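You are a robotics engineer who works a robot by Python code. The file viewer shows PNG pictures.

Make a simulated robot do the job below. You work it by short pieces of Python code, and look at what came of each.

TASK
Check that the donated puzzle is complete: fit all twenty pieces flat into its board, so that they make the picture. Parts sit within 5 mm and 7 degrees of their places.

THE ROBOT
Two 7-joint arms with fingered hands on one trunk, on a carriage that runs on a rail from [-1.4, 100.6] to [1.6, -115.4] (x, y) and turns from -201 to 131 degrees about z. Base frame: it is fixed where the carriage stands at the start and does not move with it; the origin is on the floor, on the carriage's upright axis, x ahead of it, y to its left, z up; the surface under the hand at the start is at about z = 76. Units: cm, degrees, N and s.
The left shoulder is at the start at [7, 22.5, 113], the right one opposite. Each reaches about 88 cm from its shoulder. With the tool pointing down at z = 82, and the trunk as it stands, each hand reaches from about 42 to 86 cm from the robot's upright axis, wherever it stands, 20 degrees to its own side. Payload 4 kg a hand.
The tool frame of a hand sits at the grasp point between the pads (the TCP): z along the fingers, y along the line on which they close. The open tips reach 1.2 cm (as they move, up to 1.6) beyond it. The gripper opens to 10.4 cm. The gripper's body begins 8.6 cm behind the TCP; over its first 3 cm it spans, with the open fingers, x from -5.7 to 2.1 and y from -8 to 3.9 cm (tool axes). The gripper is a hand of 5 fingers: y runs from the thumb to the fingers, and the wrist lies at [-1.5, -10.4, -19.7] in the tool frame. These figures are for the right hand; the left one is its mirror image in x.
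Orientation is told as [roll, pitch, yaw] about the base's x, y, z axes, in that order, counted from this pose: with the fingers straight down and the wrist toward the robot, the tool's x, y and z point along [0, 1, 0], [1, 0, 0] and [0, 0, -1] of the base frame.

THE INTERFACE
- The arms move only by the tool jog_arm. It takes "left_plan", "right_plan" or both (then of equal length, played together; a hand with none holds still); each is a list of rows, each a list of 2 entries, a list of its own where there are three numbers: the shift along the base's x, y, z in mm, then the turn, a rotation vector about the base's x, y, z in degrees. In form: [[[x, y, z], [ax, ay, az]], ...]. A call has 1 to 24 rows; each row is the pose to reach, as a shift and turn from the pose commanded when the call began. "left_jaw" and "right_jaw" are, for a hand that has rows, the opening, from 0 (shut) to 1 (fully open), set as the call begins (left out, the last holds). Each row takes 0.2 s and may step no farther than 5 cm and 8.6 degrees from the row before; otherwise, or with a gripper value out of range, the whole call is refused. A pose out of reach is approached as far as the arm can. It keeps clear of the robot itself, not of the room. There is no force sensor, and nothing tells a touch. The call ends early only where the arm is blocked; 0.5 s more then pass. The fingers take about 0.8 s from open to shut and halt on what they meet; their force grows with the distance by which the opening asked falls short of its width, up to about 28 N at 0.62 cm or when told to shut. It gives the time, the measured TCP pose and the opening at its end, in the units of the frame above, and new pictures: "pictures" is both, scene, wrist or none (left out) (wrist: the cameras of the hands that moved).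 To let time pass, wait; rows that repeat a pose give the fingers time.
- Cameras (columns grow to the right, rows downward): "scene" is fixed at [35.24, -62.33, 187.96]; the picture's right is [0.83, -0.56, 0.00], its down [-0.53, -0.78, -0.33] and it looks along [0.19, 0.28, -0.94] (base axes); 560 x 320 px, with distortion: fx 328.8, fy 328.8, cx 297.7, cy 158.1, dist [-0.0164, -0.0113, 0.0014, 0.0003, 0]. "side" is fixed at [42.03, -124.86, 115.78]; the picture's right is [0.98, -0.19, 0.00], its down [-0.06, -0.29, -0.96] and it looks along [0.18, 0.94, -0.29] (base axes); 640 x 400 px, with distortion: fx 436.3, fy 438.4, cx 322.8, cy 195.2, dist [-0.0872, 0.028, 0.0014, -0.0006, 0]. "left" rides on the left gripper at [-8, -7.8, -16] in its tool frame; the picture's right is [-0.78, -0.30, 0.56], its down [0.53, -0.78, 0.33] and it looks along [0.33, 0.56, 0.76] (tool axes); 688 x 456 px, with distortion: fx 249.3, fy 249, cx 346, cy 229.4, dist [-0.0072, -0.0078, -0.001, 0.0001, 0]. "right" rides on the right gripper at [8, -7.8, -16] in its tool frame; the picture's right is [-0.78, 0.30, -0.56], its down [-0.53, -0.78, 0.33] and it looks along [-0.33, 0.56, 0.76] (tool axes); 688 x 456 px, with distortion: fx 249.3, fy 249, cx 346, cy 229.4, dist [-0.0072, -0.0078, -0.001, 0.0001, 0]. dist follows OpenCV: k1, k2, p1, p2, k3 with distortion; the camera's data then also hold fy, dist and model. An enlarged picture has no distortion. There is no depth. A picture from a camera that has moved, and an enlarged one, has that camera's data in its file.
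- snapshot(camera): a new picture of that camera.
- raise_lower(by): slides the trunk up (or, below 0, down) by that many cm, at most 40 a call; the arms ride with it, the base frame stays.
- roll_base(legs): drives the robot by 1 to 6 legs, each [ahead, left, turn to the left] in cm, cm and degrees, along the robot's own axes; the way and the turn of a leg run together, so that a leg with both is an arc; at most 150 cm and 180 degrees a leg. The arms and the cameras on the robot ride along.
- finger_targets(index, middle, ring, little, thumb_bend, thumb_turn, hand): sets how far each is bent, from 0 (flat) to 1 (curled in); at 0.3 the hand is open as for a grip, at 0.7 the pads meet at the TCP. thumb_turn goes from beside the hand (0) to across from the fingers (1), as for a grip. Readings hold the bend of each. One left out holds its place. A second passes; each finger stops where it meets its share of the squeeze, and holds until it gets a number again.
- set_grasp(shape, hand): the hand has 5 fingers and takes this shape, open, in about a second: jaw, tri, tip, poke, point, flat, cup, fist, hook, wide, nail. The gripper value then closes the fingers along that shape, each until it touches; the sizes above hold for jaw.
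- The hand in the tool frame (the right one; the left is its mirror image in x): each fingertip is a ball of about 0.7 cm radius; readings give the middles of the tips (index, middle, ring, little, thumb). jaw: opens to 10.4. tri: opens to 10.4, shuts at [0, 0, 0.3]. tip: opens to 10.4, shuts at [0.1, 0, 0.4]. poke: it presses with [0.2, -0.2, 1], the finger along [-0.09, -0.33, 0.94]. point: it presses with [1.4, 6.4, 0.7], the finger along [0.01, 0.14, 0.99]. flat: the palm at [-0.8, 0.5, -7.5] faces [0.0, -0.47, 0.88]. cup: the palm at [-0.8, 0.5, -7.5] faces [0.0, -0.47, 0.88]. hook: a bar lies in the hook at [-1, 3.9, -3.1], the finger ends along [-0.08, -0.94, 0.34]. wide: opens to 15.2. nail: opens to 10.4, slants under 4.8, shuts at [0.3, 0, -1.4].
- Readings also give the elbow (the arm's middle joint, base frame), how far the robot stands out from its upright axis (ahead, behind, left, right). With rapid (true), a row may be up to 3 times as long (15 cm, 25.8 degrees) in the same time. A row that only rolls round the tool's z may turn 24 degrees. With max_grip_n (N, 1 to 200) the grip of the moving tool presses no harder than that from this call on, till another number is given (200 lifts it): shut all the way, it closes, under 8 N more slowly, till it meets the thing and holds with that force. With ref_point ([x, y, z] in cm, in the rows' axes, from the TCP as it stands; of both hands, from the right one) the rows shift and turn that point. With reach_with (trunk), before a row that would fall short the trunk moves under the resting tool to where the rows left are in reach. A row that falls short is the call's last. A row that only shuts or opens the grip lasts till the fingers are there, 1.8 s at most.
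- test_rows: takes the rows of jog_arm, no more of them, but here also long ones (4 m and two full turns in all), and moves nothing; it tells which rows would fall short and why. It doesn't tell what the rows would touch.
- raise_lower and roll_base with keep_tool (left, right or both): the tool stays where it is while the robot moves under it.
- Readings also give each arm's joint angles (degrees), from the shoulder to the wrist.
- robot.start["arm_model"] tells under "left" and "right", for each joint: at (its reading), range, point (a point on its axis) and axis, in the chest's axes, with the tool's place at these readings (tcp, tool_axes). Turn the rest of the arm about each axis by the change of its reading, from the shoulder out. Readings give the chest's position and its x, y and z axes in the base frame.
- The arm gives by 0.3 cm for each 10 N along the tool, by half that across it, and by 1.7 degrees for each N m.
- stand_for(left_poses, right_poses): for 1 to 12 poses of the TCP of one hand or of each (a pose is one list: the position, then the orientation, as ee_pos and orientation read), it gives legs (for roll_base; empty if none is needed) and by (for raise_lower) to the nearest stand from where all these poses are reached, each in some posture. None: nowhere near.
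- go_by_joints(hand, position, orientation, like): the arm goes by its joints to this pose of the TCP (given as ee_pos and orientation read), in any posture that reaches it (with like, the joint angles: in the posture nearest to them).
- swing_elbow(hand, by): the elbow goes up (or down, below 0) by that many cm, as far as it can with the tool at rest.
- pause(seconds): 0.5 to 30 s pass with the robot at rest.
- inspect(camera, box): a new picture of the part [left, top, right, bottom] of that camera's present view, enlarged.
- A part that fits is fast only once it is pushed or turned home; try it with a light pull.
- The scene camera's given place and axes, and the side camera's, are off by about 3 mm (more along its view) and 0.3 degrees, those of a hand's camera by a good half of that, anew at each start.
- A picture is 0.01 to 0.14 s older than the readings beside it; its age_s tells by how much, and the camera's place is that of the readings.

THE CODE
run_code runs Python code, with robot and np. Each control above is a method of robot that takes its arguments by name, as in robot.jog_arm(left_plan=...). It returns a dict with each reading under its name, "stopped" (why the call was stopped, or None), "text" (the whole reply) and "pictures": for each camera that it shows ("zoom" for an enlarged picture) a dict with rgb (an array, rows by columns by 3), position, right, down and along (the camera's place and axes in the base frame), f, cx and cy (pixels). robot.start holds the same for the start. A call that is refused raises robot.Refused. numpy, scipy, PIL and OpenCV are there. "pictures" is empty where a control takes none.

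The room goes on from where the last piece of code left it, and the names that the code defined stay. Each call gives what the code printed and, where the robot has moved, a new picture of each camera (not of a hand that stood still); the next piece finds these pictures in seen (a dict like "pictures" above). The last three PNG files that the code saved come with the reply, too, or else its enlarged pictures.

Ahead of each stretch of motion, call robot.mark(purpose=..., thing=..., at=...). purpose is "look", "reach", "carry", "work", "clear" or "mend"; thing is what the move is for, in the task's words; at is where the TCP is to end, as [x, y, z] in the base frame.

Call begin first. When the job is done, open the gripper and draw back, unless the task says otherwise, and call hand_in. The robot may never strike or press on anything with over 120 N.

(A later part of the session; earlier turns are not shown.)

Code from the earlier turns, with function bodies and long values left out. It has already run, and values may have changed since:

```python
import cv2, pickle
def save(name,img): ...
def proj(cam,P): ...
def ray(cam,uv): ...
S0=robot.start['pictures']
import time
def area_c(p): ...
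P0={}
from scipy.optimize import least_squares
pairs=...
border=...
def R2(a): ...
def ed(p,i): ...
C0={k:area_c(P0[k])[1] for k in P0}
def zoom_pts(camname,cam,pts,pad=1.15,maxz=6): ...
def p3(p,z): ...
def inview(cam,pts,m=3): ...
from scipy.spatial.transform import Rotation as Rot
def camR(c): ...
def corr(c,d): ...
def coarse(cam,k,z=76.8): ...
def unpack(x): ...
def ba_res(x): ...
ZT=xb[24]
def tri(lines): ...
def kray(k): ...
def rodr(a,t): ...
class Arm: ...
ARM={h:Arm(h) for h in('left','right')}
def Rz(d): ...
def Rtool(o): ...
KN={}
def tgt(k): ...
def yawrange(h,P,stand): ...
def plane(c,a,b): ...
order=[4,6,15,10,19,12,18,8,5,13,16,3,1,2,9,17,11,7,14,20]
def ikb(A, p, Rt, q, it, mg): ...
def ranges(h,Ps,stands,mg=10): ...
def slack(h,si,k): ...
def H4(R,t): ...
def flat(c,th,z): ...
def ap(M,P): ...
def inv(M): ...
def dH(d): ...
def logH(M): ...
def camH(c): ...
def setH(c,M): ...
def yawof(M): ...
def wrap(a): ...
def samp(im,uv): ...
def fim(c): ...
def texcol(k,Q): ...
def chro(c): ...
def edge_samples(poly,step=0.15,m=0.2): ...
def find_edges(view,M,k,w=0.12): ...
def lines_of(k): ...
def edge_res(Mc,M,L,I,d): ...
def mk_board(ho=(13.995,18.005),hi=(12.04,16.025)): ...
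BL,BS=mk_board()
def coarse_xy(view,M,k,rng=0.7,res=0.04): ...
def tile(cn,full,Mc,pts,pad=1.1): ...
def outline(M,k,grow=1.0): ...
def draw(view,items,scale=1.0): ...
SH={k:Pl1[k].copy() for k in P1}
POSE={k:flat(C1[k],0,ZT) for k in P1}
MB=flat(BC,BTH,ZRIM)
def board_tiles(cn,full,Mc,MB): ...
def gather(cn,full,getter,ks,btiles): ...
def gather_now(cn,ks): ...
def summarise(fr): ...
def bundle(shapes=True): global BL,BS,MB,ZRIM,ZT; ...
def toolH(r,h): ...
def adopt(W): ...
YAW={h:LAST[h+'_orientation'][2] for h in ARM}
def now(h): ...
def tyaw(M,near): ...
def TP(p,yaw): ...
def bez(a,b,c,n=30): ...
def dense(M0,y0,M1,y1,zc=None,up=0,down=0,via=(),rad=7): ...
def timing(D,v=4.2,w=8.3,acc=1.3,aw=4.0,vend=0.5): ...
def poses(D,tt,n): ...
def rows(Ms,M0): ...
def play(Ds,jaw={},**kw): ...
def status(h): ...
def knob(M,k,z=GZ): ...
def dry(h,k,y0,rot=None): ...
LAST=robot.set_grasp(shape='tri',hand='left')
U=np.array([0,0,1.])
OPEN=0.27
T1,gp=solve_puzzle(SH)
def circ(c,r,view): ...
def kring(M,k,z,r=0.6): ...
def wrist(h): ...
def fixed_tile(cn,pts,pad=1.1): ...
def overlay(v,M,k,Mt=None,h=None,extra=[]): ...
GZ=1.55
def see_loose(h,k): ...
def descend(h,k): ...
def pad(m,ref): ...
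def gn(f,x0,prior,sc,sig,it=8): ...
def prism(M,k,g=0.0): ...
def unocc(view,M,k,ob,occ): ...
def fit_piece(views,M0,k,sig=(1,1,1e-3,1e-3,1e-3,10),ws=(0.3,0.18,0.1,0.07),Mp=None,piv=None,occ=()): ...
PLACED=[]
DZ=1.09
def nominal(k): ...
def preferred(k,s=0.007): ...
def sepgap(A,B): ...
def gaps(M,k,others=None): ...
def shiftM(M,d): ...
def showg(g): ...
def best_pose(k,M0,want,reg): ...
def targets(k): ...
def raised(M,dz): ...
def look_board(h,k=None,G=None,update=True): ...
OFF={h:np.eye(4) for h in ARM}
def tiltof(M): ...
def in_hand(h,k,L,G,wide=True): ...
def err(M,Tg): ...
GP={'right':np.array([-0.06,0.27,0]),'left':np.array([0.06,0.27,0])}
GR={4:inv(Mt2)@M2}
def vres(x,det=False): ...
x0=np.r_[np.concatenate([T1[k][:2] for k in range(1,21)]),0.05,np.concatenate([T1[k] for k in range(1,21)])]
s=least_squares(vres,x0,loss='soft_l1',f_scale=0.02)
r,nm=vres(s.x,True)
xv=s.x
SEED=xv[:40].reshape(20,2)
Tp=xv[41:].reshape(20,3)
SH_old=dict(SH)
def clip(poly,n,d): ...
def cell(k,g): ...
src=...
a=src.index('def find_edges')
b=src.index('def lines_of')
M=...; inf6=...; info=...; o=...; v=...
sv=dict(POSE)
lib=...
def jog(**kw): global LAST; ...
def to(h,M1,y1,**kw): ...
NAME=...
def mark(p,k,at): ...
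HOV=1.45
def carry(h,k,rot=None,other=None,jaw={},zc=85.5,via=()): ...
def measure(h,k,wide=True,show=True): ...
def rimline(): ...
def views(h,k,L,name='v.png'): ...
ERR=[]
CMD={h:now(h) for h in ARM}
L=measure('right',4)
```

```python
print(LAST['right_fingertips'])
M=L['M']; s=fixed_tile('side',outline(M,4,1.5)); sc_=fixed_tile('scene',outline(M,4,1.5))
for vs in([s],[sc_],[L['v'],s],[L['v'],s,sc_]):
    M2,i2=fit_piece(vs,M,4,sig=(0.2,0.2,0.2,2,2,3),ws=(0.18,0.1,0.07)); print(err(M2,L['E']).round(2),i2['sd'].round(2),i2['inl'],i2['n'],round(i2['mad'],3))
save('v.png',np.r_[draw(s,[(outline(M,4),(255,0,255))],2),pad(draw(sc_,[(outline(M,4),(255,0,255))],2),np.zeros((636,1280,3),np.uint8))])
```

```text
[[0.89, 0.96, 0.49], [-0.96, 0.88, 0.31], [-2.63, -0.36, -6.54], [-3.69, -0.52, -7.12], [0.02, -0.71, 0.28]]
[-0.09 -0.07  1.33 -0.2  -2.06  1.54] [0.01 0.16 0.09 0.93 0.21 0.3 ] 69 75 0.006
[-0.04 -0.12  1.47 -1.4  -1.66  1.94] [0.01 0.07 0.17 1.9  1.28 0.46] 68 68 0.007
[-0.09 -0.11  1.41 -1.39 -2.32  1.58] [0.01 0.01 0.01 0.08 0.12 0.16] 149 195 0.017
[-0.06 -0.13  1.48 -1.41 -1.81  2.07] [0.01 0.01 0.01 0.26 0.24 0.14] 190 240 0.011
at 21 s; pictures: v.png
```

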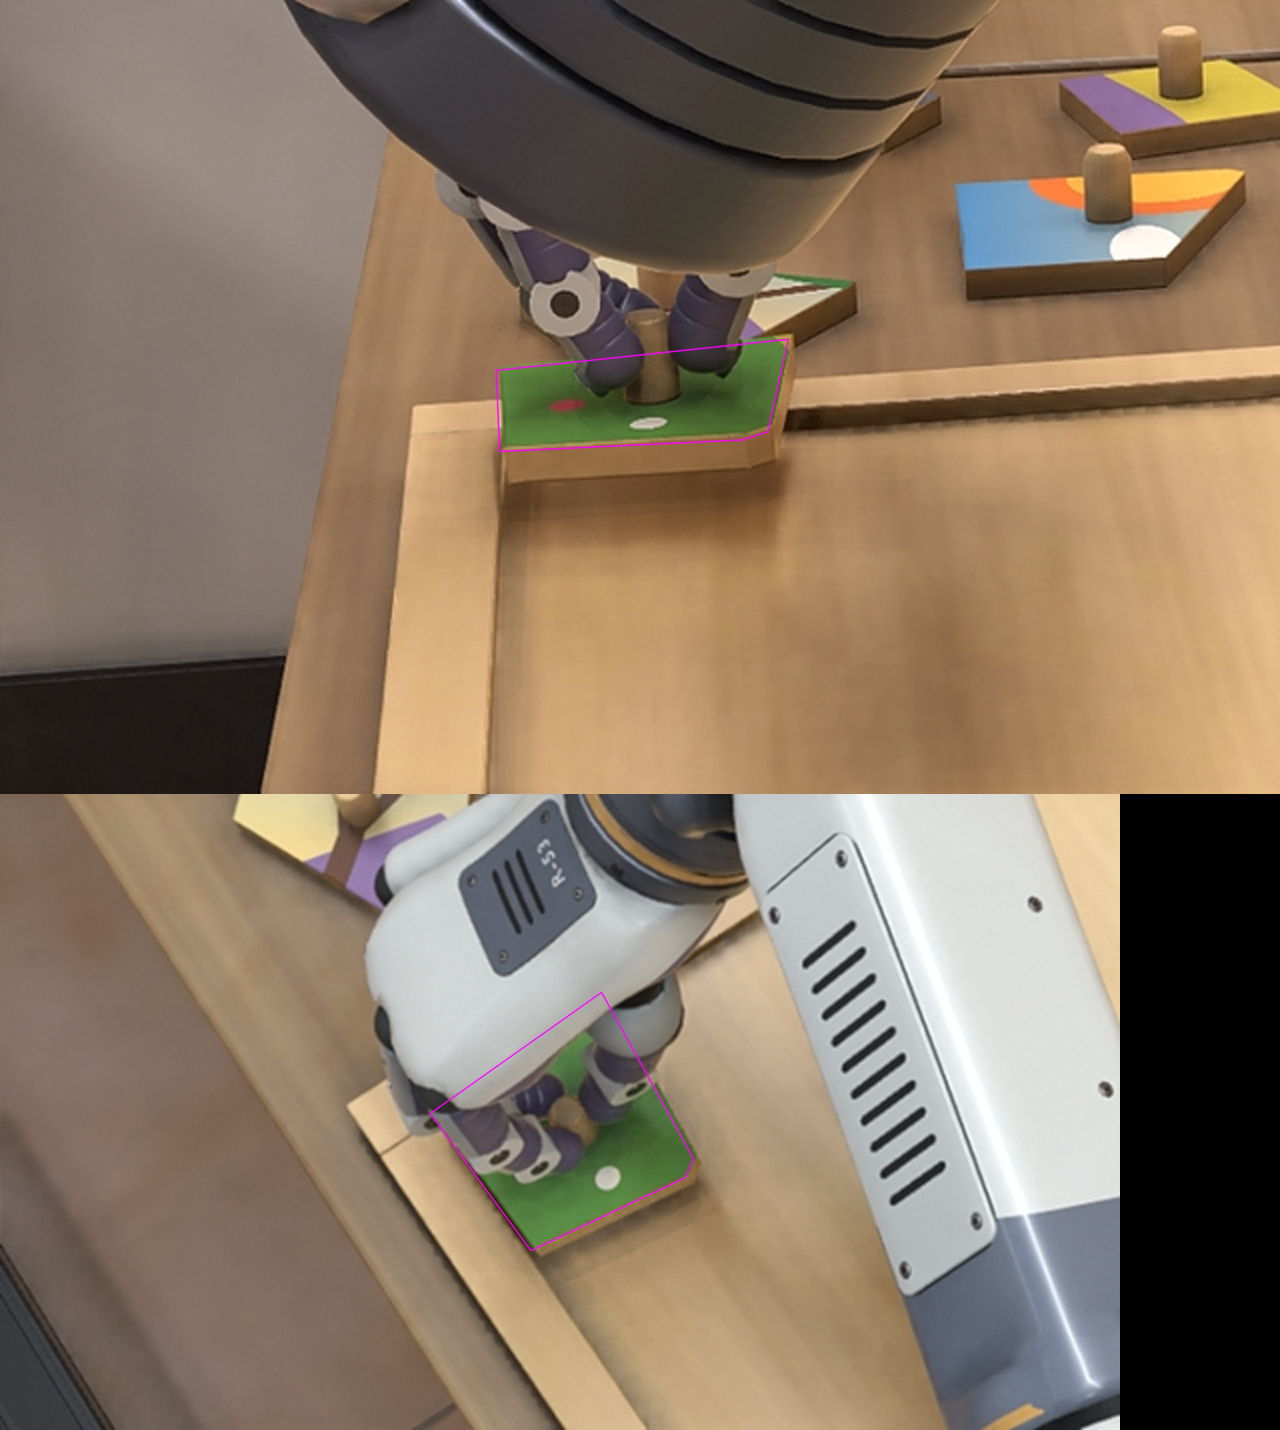

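```python
lib=r'''
def measure(h,k,held=True,show=True,update=True,onfloor=False,G=None):
    full,Mc0,Mt=wrist(h); Mc=OFF[h]@Mc0; v0=setH(full,Mc); here=OFF[h]@Mt
    ks=[j for j in POSE if not(held and j==k) and inview(v0,outline(POSE[j],j)) and np.linalg.norm(POSE[j][:2,3]-here[:2,3])<32]
    ks.sort(key=lambda j:np.linalg.norm(POSE[j][:2,3]-here[:2,3])); ks=ks[:12]
    vs={j:tile(h,full,Mc,outline(POSE[j],j,1.25)) for j in ks}; bt=board_tiles(h,full,Mc,MB)
    G=GR[k] if G is None else G
    hv=tile(h,full,Mc,outline(here@G,k,1.3)); fv=[fixed_tile(c,outline(here@G,k,1.4)) for c in('scene','side')]
    n0=32; x=np.zeros(n0+4*len(ks)); A0=H4(np.eye(3),here[:3,3]); A1=inv(A0)@Mc; CT=inv(Mc0)@Mt
    sc=np.array([0.12,0.12,0.1,0.15,0.15,0.2]); sp=np.array([0.03,0.03,0.4]); sh=np.array([0.1,0.1,0.08,2,2,3]); Pv=H4(np.eye(3),[*KN[k],1.2]); Pi=inv(Pv)
    cam=lambda x:A0@dH(x[:6]*sc)@A1
    hp=lambda x,C:C@CT@G@Pv@dH(x[6:12]*sh)@Pi
    pose=lambda x,i:shiftM(POSE[ks[i]],x[n0+4*i:n0+3+4*i]*sp); LL={j:lines_of(j) for j in ks+[k]}
    fcam=lambda x,i:H4(np.eye(3),x[23+3*i:26+3*i]*0.025)@FC[i]; FC=[camH(v) for v in fv]
    def prior(x):
        p=np.ones(len(x)); q=(x[n0:].reshape(-1,4)[:,:3]**2).sum(1); p[n0:]=np.c_[np.repeat((1/(1+q/4))[:,None],3,1),np.ones(len(q))].ravel(); return p
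    for w in(0.33,0.2,0.11,0.08):
        C=cam(x); M=hp(x,C); oh=[prism(M,k,0.12)]
        ob=[unocc(setH(vs[j],C),pose(x,i),j,find_edges(setH(vs[j],C),pose(x,i),j,w),oh if M[2,3]>POSE[j][2,3]+0.1 else []) for i,j in enumerate(ks)]
        bo=[unocc(setH(v,C),MB,'board',find_edges(setH(v,C),MB,'board',w),oh+[prism(POSE[j],j,0.25) for j in PLACED if j!=k]) for v in bt]
        bI=np.concatenate([b[0] for b in bo]+[np.zeros(0,int)]); bd=np.concatenate([b[1] for b in bo]+[np.zeros((0,3))])
        ho=find_edges(setH(hv,C),M,k,w); fo=[find_edges(v,M,k,max(w,0.12)) for v in fv]
        if w>0.3: fo=[(o[0][:0],o[1][:0]) for o in fo]
        fr=0 if w>0.15 else 1
        def parts(x):
            C=cam(x); M=hp(x,C)
            return [edge_res(C,MB,BL,bI,bd)-0.02*x[12:20][bI],edge_res(C,M,LL[k],ho[0],ho[1])-0.015*x[20]]+[(edge_res(fcam(x,i),M,LL[k],fo[i][0],fo[i][1])-0.02*x[21+i])*(0.8,0.55)[i] for i in(0,1)]+[edge_res(C,pose(x*fr,i),LL[j],ob[i][0],ob[i][1])-0.015*x[n0+3+4*i] for i,j in enumerate(ks)]
        x,sd=gn(lambda x:np.concatenate(parts(x)),x,prior,max(w/2.5,0.03),0.05,it=5)
    C=cam(x); M=hp(x,C); R=parts(x); cnt=lambda r:'%d/%d'%((np.abs(r)<0.035).sum(),len(r)); msg=''
    newp={j:pose(x,i) for i,j in enumerate(ks)}
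    for i,j in enumerate(ks):
        r=R[4+i]; inl=(np.abs(r)<0.035).sum(); d=x[n0+4*i:n0+3+4*i]*sp
        if len(r)>10: msg+=' %d:%s%s'%(j,cnt(r),'' if np.abs(d/[1,1,12]).max()<0.035 else str(d.round(2)))
        if update and j in PLACED and inl>60 and inl>0.7*len(r): POSE[j]=newp[j]
    O=C@inv(Mc0); OFF[h]=H4(np.eye(3),0.6*(ap(O,Mt[:3,3])-Mt[:3,3])+0.4*OFF[h][:3,3]); Tw=O@Mt
    F,E=targets(k); L=dict(full=full,C=C,Mt=Mt,Tw=Tw,M=M,F=F,E=E,v=setH(hv,C),G=inv(Tw)@M,inl=[(np.abs(r)<0.035).sum() for r in R[:4]],x=x)
    if show:
        print(' cam off',(ap(O,Mt[:3,3])-Mt[:3,3]).round(2),'rim',cnt(R[0]),'held',cnt(R[1]),cnt(R[2]),cnt(R[3]),'|',msg)
        print(' in hand',(x[6:12]*sh).round(2),'sd tilt',(sd[9:12]*sh[3:]).round(2))
        print(' from entry',err(M,E).round(2),'from final',err(M,F).round(2),'gaps',showg(gaps(M,k)))
    return L
def nudge(h,k,L,steps):
    """steps: wanted poses of the piece; the tool makes the same shifts and turns"""
    Ms=[S@inv(L['M'])@L['Tw'] for S in steps]; jog(**{h+'_plan':rows(Ms,L['Tw'])}); GR[k]=L['G']
'''
open('lib6.py','w').write(lib); exec(lib)
OFF={h:np.eye(4) for h in ARM}
t=time.time(); L=measure('right',4); print(time.time()-t); views('right',4,L)
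```

```text
cam off [ 0.07 -0.11  0.01] rim 223/224 held 87/93 68/68 108/110 |  16:60/61
 in hand [0.16 0.02 0.07 1.03 2.47 2.  ] sd tilt [0.16 0.21 0.19]
 from entry [-0.07 -0.11  1.44 -1.11 -2.47  1.77] from final [ 0.07 -0.24  1.44 -1.11 -2.47  1.77] gaps {'near': 0.06, 'left': 0.22}
6.57669997215271
at 21 s; pictures: v.png
```

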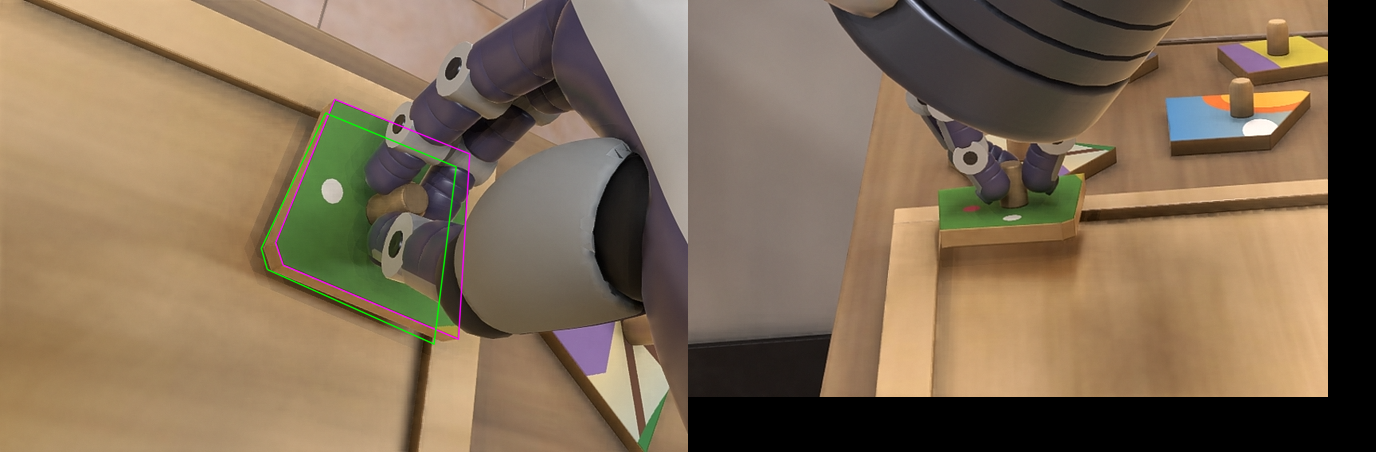

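```python
E=L['E']; nudge('right',4,L,[raised(E,1.2),raised(E,0.75),raised(E,0.35),raised(E,0.2)]); print(ERR[-1][1].round(2))
L=measure('right',4); views('right',4,L); print(LAST['right_fingertips'],LAST['time_s'])
```

```text
[ 0.01  0.06  0.21 -0.28 -0.14 -0.05]
 cam off [ 0.04 -0.21  0.  ] rim 214/214 held 91/93 67/67 112/115 |  16:51/51
 in hand [-0.    0.   -0.   -0.03 -0.02  0.01] sd tilt [0.16 0.21 0.19]
 from entry [-0.01 -0.04  0.37 -0.06 -0.09  0.19] from final [ 0.13 -0.17  0.37 -0.06 -0.09  0.19] gaps {'near': 0.19, 'left': 0.24}
[[0.89, 0.96, 0.49], [-0.96, 0.88, 0.31], [-2.63, -0.36, -6.54], [-3.69, -0.52, -7.12], [0.02, -0.71, 0.28]] 22.0
at 22 s; pictures: scene, right, side, v.png
```

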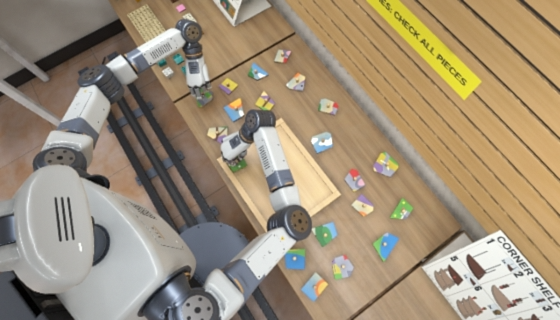

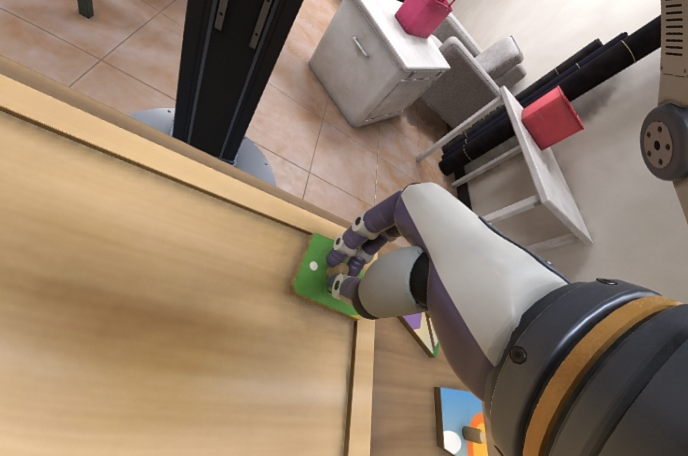

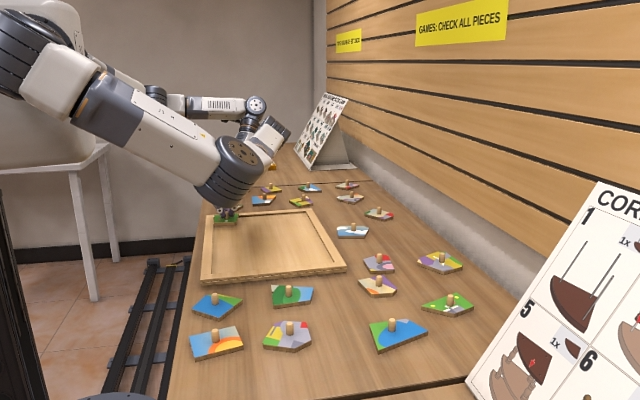

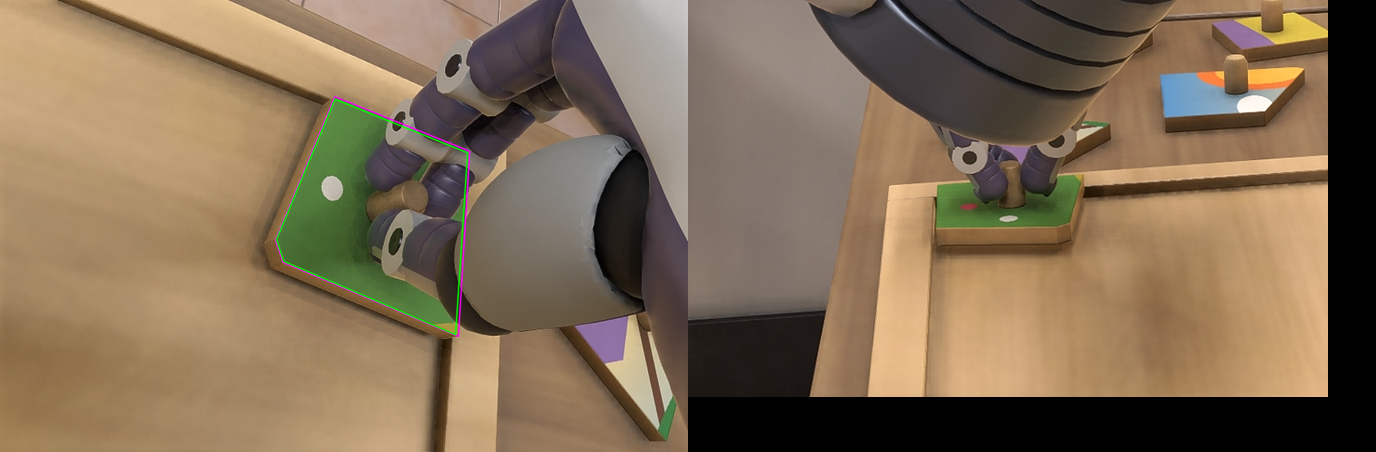

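```python
F=L['F']; nudge('right',4,L,[raised(F,0.18),raised(F,-0.02)]); print(ERR[-1][1].round(2))
L=measure('right',4); views('right',4,L); print(LAST['right_fingertips'],LAST['time_s'])
```

```text
[-0.13  0.14  0.06 -0.41 -0.2   0.16]
 cam off [ 0.09 -0.07 -0.03] rim 208/208 held 91/93 49/68 118/119 |  16:50/50
 in hand [ 0.   -0.02 -0.02  0.04  0.3  -0.21] sd tilt [0.15 0.21 0.19]
 from entry [-0.2   0.14 -0.02 -0.14 -0.43 -0.01] from final [-0.06 -0.   -0.02 -0.14 -0.43 -0.01] gaps {'near': 0.02, 'left': 0.07}
[[0.89, 0.96, 0.49], [-0.96, 0.88, 0.31], [-2.63, -0.36, -6.54], [-3.69, -0.52, -7.12], [-0.12, -0.68, 0.3]] 22.7
at 23 s; pictures: scene, right, side, v.png
```

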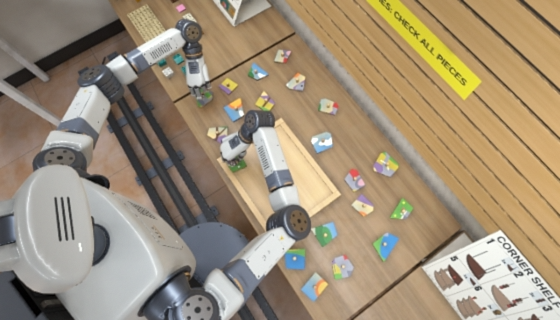

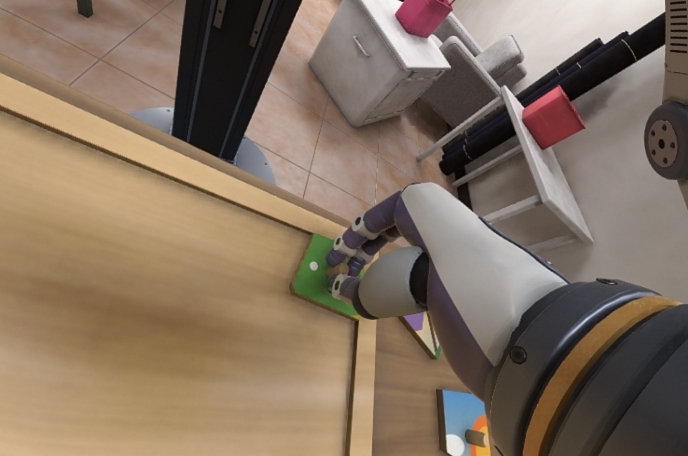

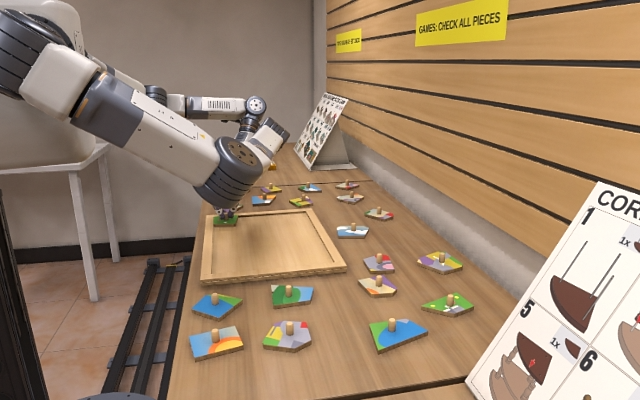

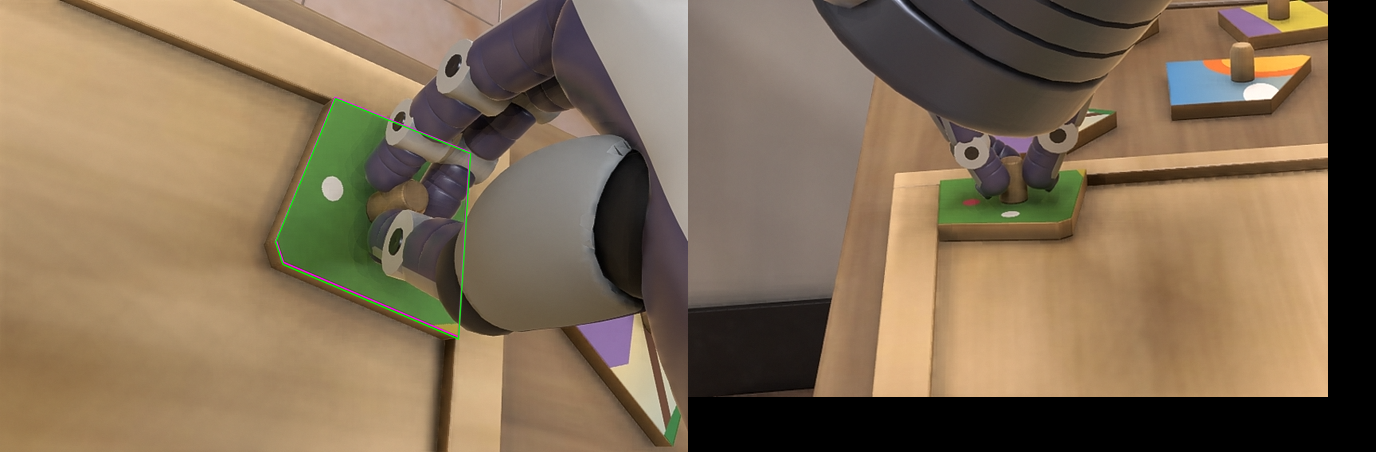

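```python
def release(h,k,L):
    mark('clear',k,now(h)[:3,3]+[0,0,5]); GR[k]=L['G']
    jog(**{h+'_plan':[[[0,0,0],[0,0,0]]],h+'_jaw':OPEN})
    L2=measure(h,k); M=L2['M']
    POSE[k]=flat(M[:2,3],np.radians(yawof(M)),ZT+DZ); PLACED.append(k); return L2
L=release('right',4,L); print(LAST['right_gripper_width'],LAST['time_s']); views('right',4,L)
def dry(h,k,y0,rot=None):
    rot=wrap(yawof(nominal(k))-yawof(POSE[k])) if rot is None else rot; a=knob(POSE[k],k,GZ); b=knob(nominal(k),k,GZ); M0=now(h)
    c=M0[:3,3]+5*U; Ms=[TP(c+(a+6*U-c)*u,YAW[h]+(y0-YAW[h])*u) for u in np.linspace(0,1,7)]+[TP(a,y0)]+[TP(a+(b-a)*u+6*U,y0+rot*u) for u in np.linspace(0,1,7)]+[TP(b,y0+rot)]
    r=robot.test_rows(**{h+'_plan':rows(Ms,M0)}); t=r['text'].split('\n')[0]; return 'ok' if 'every row' in t else t[28:130]
for y in(-40,-20,0,20,40,60): print(6,y,dry('right',6,y))
```

```text
cam off [ 0.11 -0.11 -0.02] rim 203/204 held 66/68 52/53 84/84 |  16:42/42
 in hand [-0.05  0.03 -0.02 -0.04 -0.54  0.84] sd tilt [0.17 0.25 0.25]
 from entry [-0.15  0.07 -0.05 -0.1   0.06  0.84] from final [-0.   -0.07 -0.05 -0.1   0.06  0.84] gaps {'near': 0.03, 'left': 0.1}
2.88 24.3
6 -40  row 7, 12 (row 7: the arm is stretched; short by 6.6 cm and 213.0 degrees; another posture of the arm
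6 -20  row 7, 10 (row 7: the arm is stretched; short by 7.1 cm and 230.0 degrees; another posture of the arm
6 0 ok
6 20 ok
6 40 ok
6 60 ok
at 24 s; pictures: scene, right, side, v.png
```

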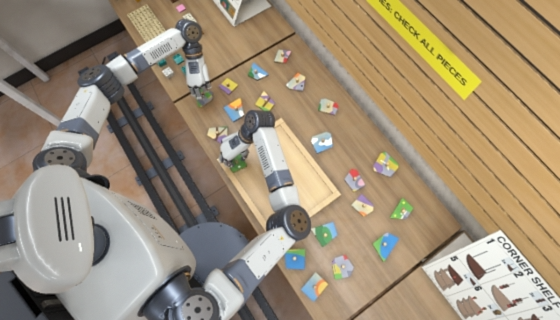

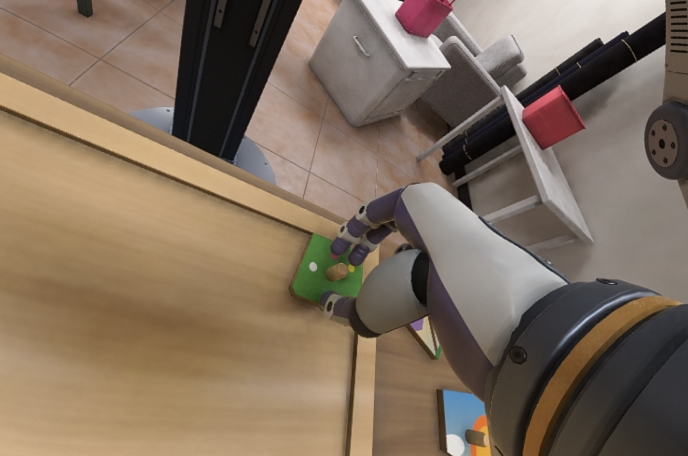

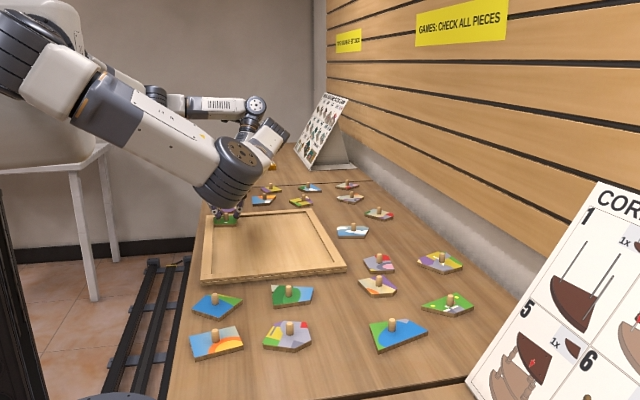

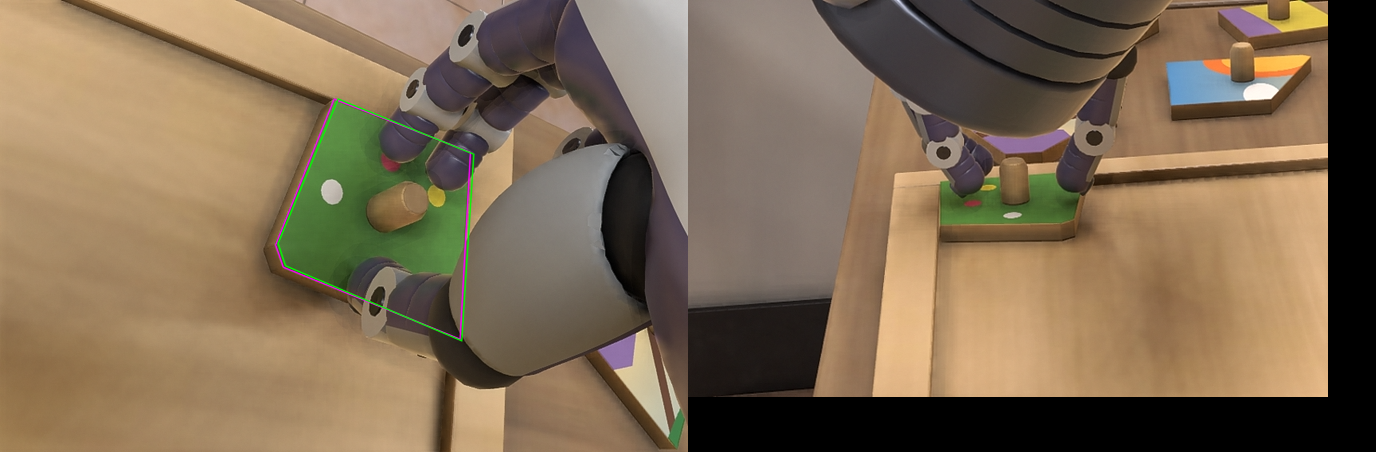

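```python
def reach_D(h,k,y,zc=85.5,up=2.5,via=()):
    G=TP([0,0,0],y); G[:3,3]=knob(POSE[k],k,GZ+2.6)-G[:3,:3]@GP[h]
    return to(h,G,y,zc=zc,up=up,down=0.8,via=via)
def reach(h,k,y,**kw):
    mark('reach',k,knob(POSE[k],k,GZ)); n=play({h:reach_D(h,k,y,**kw)}); print('reach',k,'rows',n); status(h)
def grasp(h,k,N=4):
    mark('reach',k,knob(POSE[k],k,GZ))
    M,info,Mt,v=see_loose(h,k); d=logH(inv(POSE[k])@M)
    assert info['inl']>50 and np.abs(d[:2]).max()<0.7 and abs(d[5])<3,(info['inl'],d)
    G=TP([0,0,0],tyaw(Mt,YAW[h])); G[:3,3]=knob(M,k,GZ-0.04)-G[:3,:3]@GP[h]
    play({h:dense(Mt,tyaw(Mt,YAW[h]),G,tyaw(Mt,YAW[h]))})
    M,info,Mt,v=see_loose(h,k); e=ap(inv(Mt),knob(M,k,GZ))-GP[h]; print(' knob off',e.round(2),'inl',info['inl'],'shift',d[[0,1,5]].round(2))
    assert np.abs(e).max()<0.3
    jog(**{h+'_plan':[[[0,0,0],[0,0,0]]],h+'_jaw':0},max_grip_n=N)
    M2,info,Mt2,v=see_loose(h,k); print(' closed: moved',logH(inv(M)@M2)[[0,1,5]].round(2),'knob',ap(inv(Mt2),knob(M2,k,GZ)).round(2),info['inl'],info['n'],'w',LAST[h+'_gripper_width'],[LAST[h+'_fingertips'][i] for i in(0,1,4)],'t',LAST['time_s'])
    GR[k]=inv(Mt2)@M2; save('g.png',overlay(v,M2,k,Mt2,h))
def survey(ks,z=False):
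    out=[]
    for j in ks:
        vs=[fixed_tile(c,outline(POSE[j],j,1.3)) for c in('scene','side')]
        M,i=fit_piece(vs,POSE[j],j,sig=(0.2,0.2,0.2,1,1,2),ws=(0.15,0.1,0.08)); print(' survey',j,'vs known',err(M,POSE[j]).round(2),'vs nominal',err(M,nominal(j))[[0,1,5]].round(2),i['inl'],i['n'])
reach('right',6,20); survey([4]); grasp('right',6)
```

```text
reach 6 rows 23
right [75.16, -65.69, 81.15] [0.0, -0.1, 20.1] w 2.87 q [43.7, 51.6, -39.6, 67.8, 62.9, -52.2, -2.7] elb [34.81, -78.81, 101.96] chest [0.56, -37.58, 116.93] t 29.3
 survey 4 vs known [ 0.05 -0.02  0.08  0.77 -1.14 -0.03] vs nominal [ 0.03 -0.07  0.81] 119 148
 knob off [ 0.01 -0.02 -0.21] inl 91 shift [-0.03  0.08 -0.02]
 closed: moved [-0.03 -0.15 -1.09] knob [-0.18  0.16 -0.19] 96 102 w 0.27 [[0.82, 0.82, 0.43], [-0.91, 0.84, 0.31], [0.01, -1.01, 0.29]] t 32.1
at 32 s; pictures: scene, right, side, g.png
```

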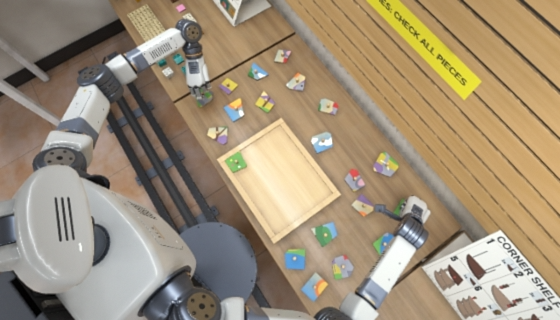

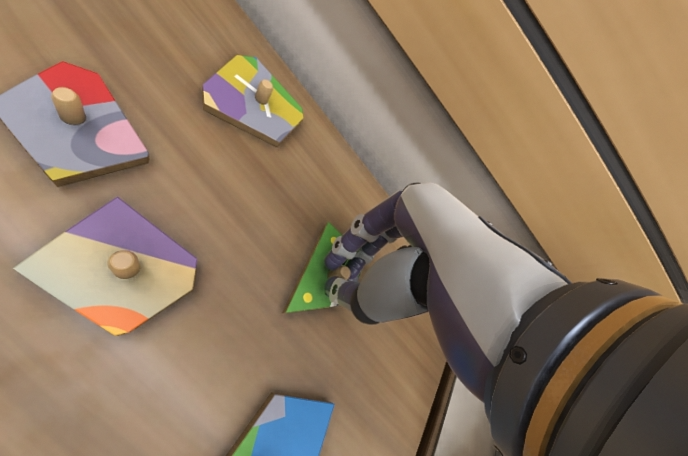

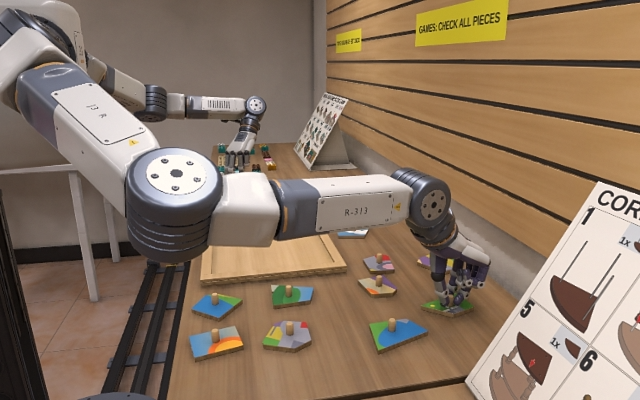

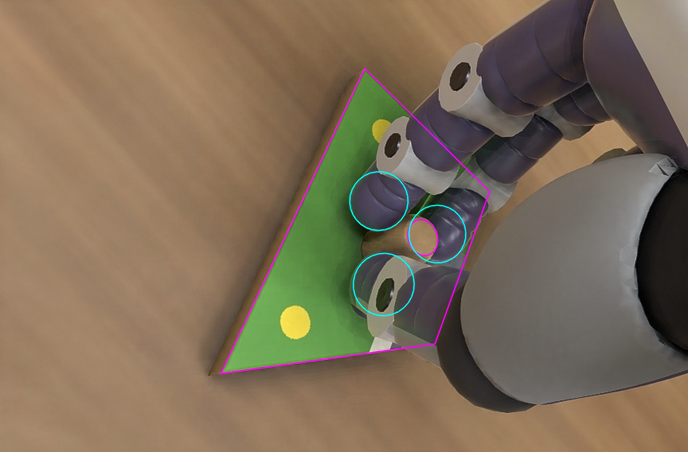

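```python
carry('right',6)
L=measure('right',6); views('right',6,L); print([LAST['right_fingertips'][i] for i in(0,1,4)])
```

```text
carry 6 rows 19 err [ 0.04  0.07 -0.06 -0.18  0.11 -0.17]
right [37.19, -25.98, 80.69] [0.0, 0.0, 92.7] w 0.29 q [38.4, 29.1, -63.9, 117.4, 52.9, -67.8, -7.1] elb [35.4, -67.51, 93.98] chest [0.57, -37.56, 116.95] t 36.4
 cam off [ 0.05 -0.03  0.04] rim 165/172 held 43/44 23/29 0/0 |  4:64/64 16:154/156 14:110/110
 in hand [ 0.04 -0.   -0.03 -1.66  2.29  0.34] sd tilt [0.68 1.13 0.46]
 from entry [-0.06  0.14  1.45 -2.81 -0.87  0.06] from final [ 0.1  -0.06  1.45 -2.81 -0.87 -0.11] gaps {'near': 0.15, 4: 0.1}
[[0.82, 0.82, 0.43], [-0.91, 0.84, 0.31], [0.01, -1.01, 0.29]]
at 36 s; pictures: scene, right, side, v.png
```

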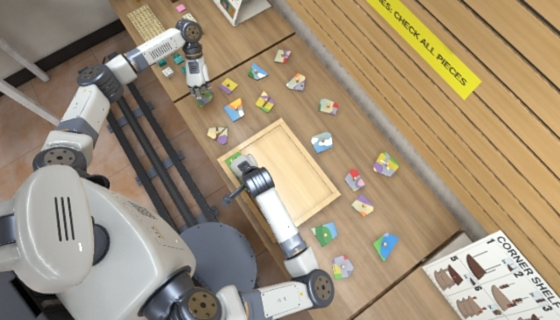

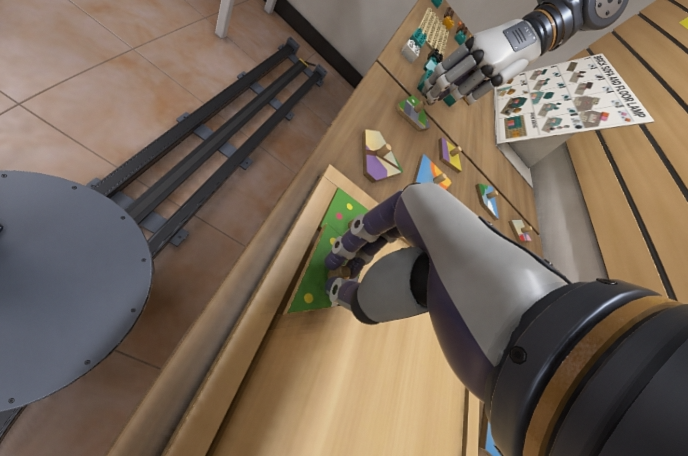

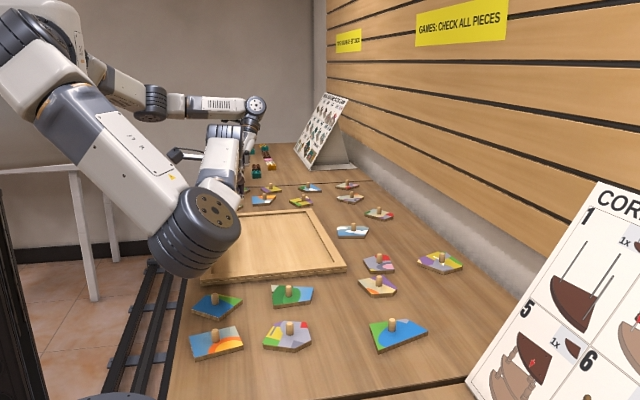

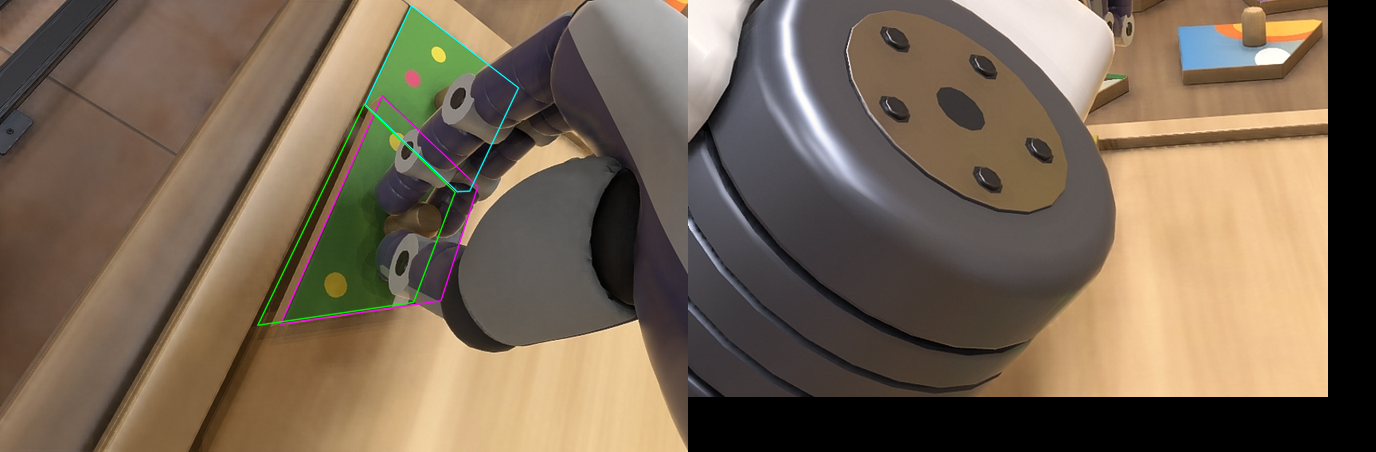

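```python
src=open('lib1b.py').read().replace("(rat>0.5)&(rat<1.6)","(rat>0.22)&(rat<1.7)").replace("g[ar,i]>14","g[ar,i]>9").replace("(ci.sum(1)>330)","(ci.sum(1)>230)").replace("sum(1)<0.11)","sum(1)<0.13)"); exec(src); open('lib1b.py','w').write(src)
L=measure('right',6)
def dbg(v,M,k,w=0.1,scale=2):
    I,d,J=find_edges(v,M,k,w); r=edge_res(camH(v),M,lines_of(k),I,d); im=cv2.resize(v['rgb'],None,fx=scale,fy=scale,interpolation=cv2.INTER_CUBIC)
    uv=(proj(v,v['position']+d@camR(v).T)+0.5)*scale-0.5
    for p,e in zip(uv,r): cv2.circle(im,tuple(np.round(p).astype(int).tolist()),2,(0,255,255) if abs(e)<0.035 else (255,0,0),-1)
    return im
save('v.png',dbg(L['v'],L['M'],6))
```

```text
cam off [ 0.03 -0.05  0.06] rim 171/191 held 101/112 45/55 0/0 |  4:64/64 16:153/155 14:109/110
 in hand [ 0.06 -0.02 -0.08 -0.63  2.53  0.4 ] sd tilt [0.55 0.6  0.16]
 from entry [-0.08  0.15  1.42 -2.73  0.15  0.08] from final [ 0.08 -0.05  1.42 -2.73  0.15 -0.08] gaps {'near': 0.13, 4: 0.09}
at 36 s; pictures: v.png
```

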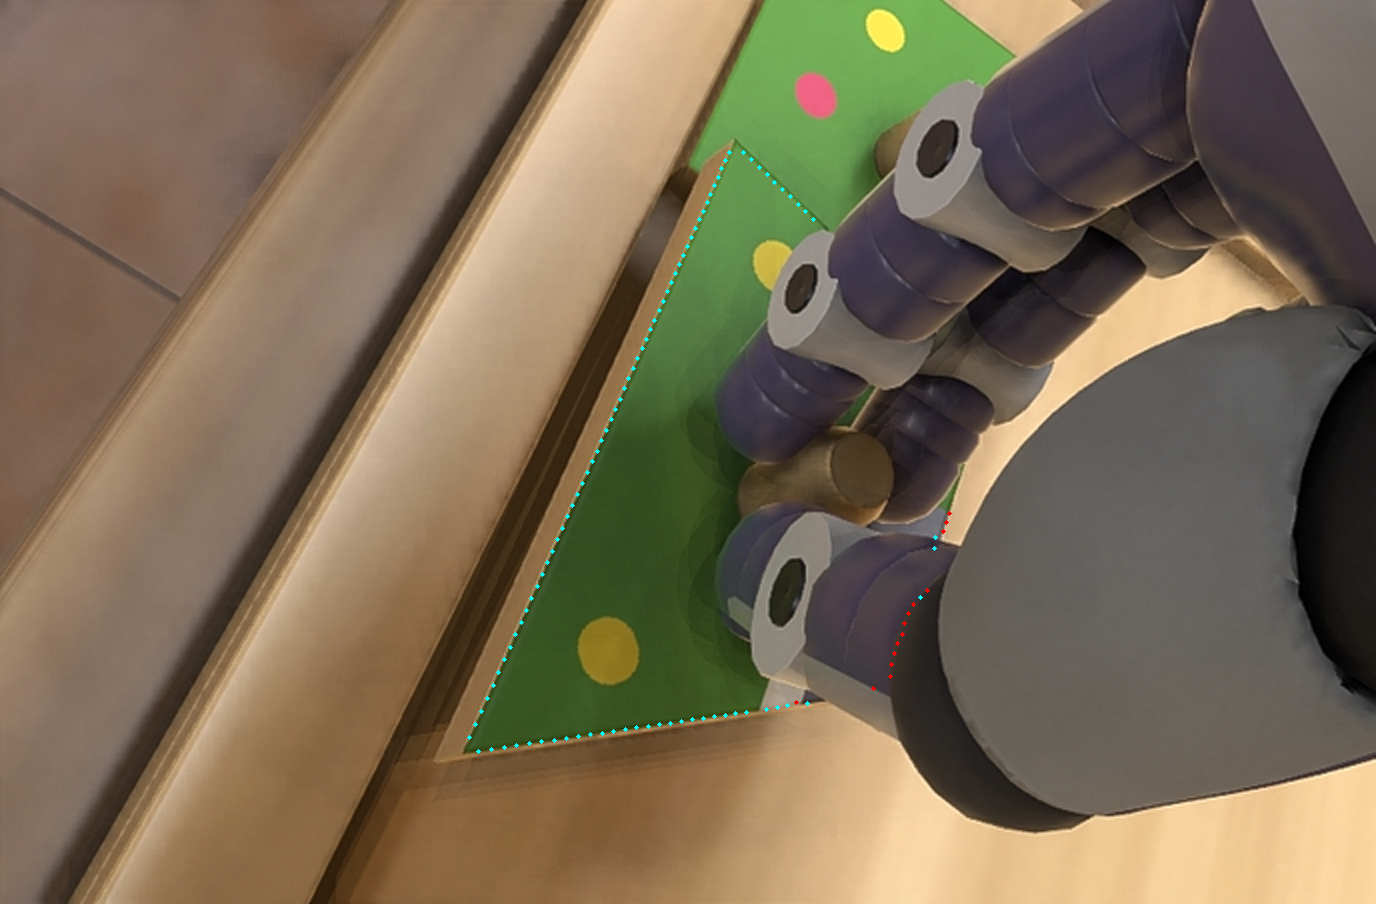

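```python
vv=L['v']
def nrm(v,P,s=1.0):
    P=(np.array(P,float)+0.5)/s-0.5; d=ray(v,P)@camR(v); return (d[:,:2]/d[:,2:]).astype(np.float32)
body=nrm(S0['right'],[(393,195),(412,180),(440,182),(480,213),(565,278),(600,276),(700,298),(700,470),(490,470),(483,405),(453,370),(430,320),(412,248),(398,235)])
HM={'shut':[body,nrm(vv,[(1120,-10),(975,78),(898,120),(885,175),(828,228),(772,262),(760,325),(712,388),(720,435),(745,462),(735,495),(760,520),(880,530),(925,515),(965,465),(1000,428),(1055,385),(1058,345),(1130,290),(1180,278),(1240,240),(1310,300),(1376,300),(1376,-10)],2),
 nrm(vv,[(712,560),(745,515),(800,500),(880,520),(950,540),(975,470),(1050,385),(1150,330),(1260,302),(1376,290),(1376,770),(1100,820),(1060,835),(960,805),(890,740),(755,680),(720,620)],2)],
 'open':[body,nrm(S0['right'],[(400,188),(360,206),(344,222),(330,245),(332,255),(345,259),(350,266),(360,267),(376,251),(395,241),(410,248),(420,200)]),nrm(S0['right'],[(318,298),(325,290),(345,293),(357,294),(364,274),(385,256),(412,247),(432,316),(365,339),(350,326),(333,324),(321,310)])]}
find_edges0=find_edges
def find_edges(view,M,k,w=0.12):
    I,d,J=find_edges0(view,M,k,w); h=view.get('hand')
    if h and len(I):
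        u=d[:,:2]/d[:,2:]*([1,1] if h=='right' else [-1,1]); ps=HM['shut' if LAST[h+'_gripper_width']<1.2 else 'open']
        keep=np.array([all(cv2.pointPolygonTest(p,(float(a),float(b)),True)<-0.004 for p in ps) for a,b in u]); return I[keep],d[keep],J[keep]
    return I,d,J
def tile(cn,full,Mc,pts,pad=1.1):
    v=setH(zoom_pts(cn,setH(full,Mc),pts,pad),Mc)
    if cn in ARM: v['hand']=cn
    return v
board_tiles0=board_tiles
def board_tiles(cn,full,Mc,MB): return [dict(v,hand=cn) for v in board_tiles0(cn,full,Mc,MB)]
def mid(A,B,u): return shiftM(A,[*(u*(B[:2,3]-A[:2,3])),u*wrap(yawof(B)-yawof(A))])
def lower(h,k,L):
    E,F=L['E'],L['F']; z0=L['M'][2,3]-E[2,3]
    nudge(h,k,L,[raised(E,min(z0,1.25)),raised(E,0.95),raised(E,0.5),raised(E,0.15),raised(mid(E,F,0.6),0.08),raised(F,-0.03)]); print(' lowered; err',ERR[-1][1].round(2))
    return measure(h,k)
L=measure('right',6)
L=lower('right',6,L); views('right',6,L)
```

```text
cam off [ 0.03 -0.05  0.05] rim 168/190 held 98/98 44/54 0/0 |  4:64/64 16:153/155 14:97/97
 in hand [ 0.06 -0.   -0.05 -1.81  2.35  0.37] sd tilt [0.61 0.61 0.17]
 from entry [-0.07  0.16  1.43 -2.9  -1.    0.02] from final [ 0.08 -0.04  1.43 -2.9  -1.   -0.14] gaps {'near': 0.14, 4: 0.08}
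 lowered; err [-0.08 -0.05  0.02  0.18  0.16 -0.22]
 cam off [ 0.06 -0.23  0.04] rim 135/136 held 90/97 46/53 29/36 |  4:75/75 16:153/158 14:100/100
 in hand [-0.   -0.01 -0.01  0.58 -0.21 -0.8 ] sd tilt [0.51 0.49 0.15]
 from entry [-0.11  0.13 -0.04  0.6   0.53 -0.71] from final [ 0.04 -0.07 -0.04  0.6   0.53 -0.88] gaps {'near': 0.08, 4: 0.07}
at 38 s; pictures: scene, right, side, v.png
```

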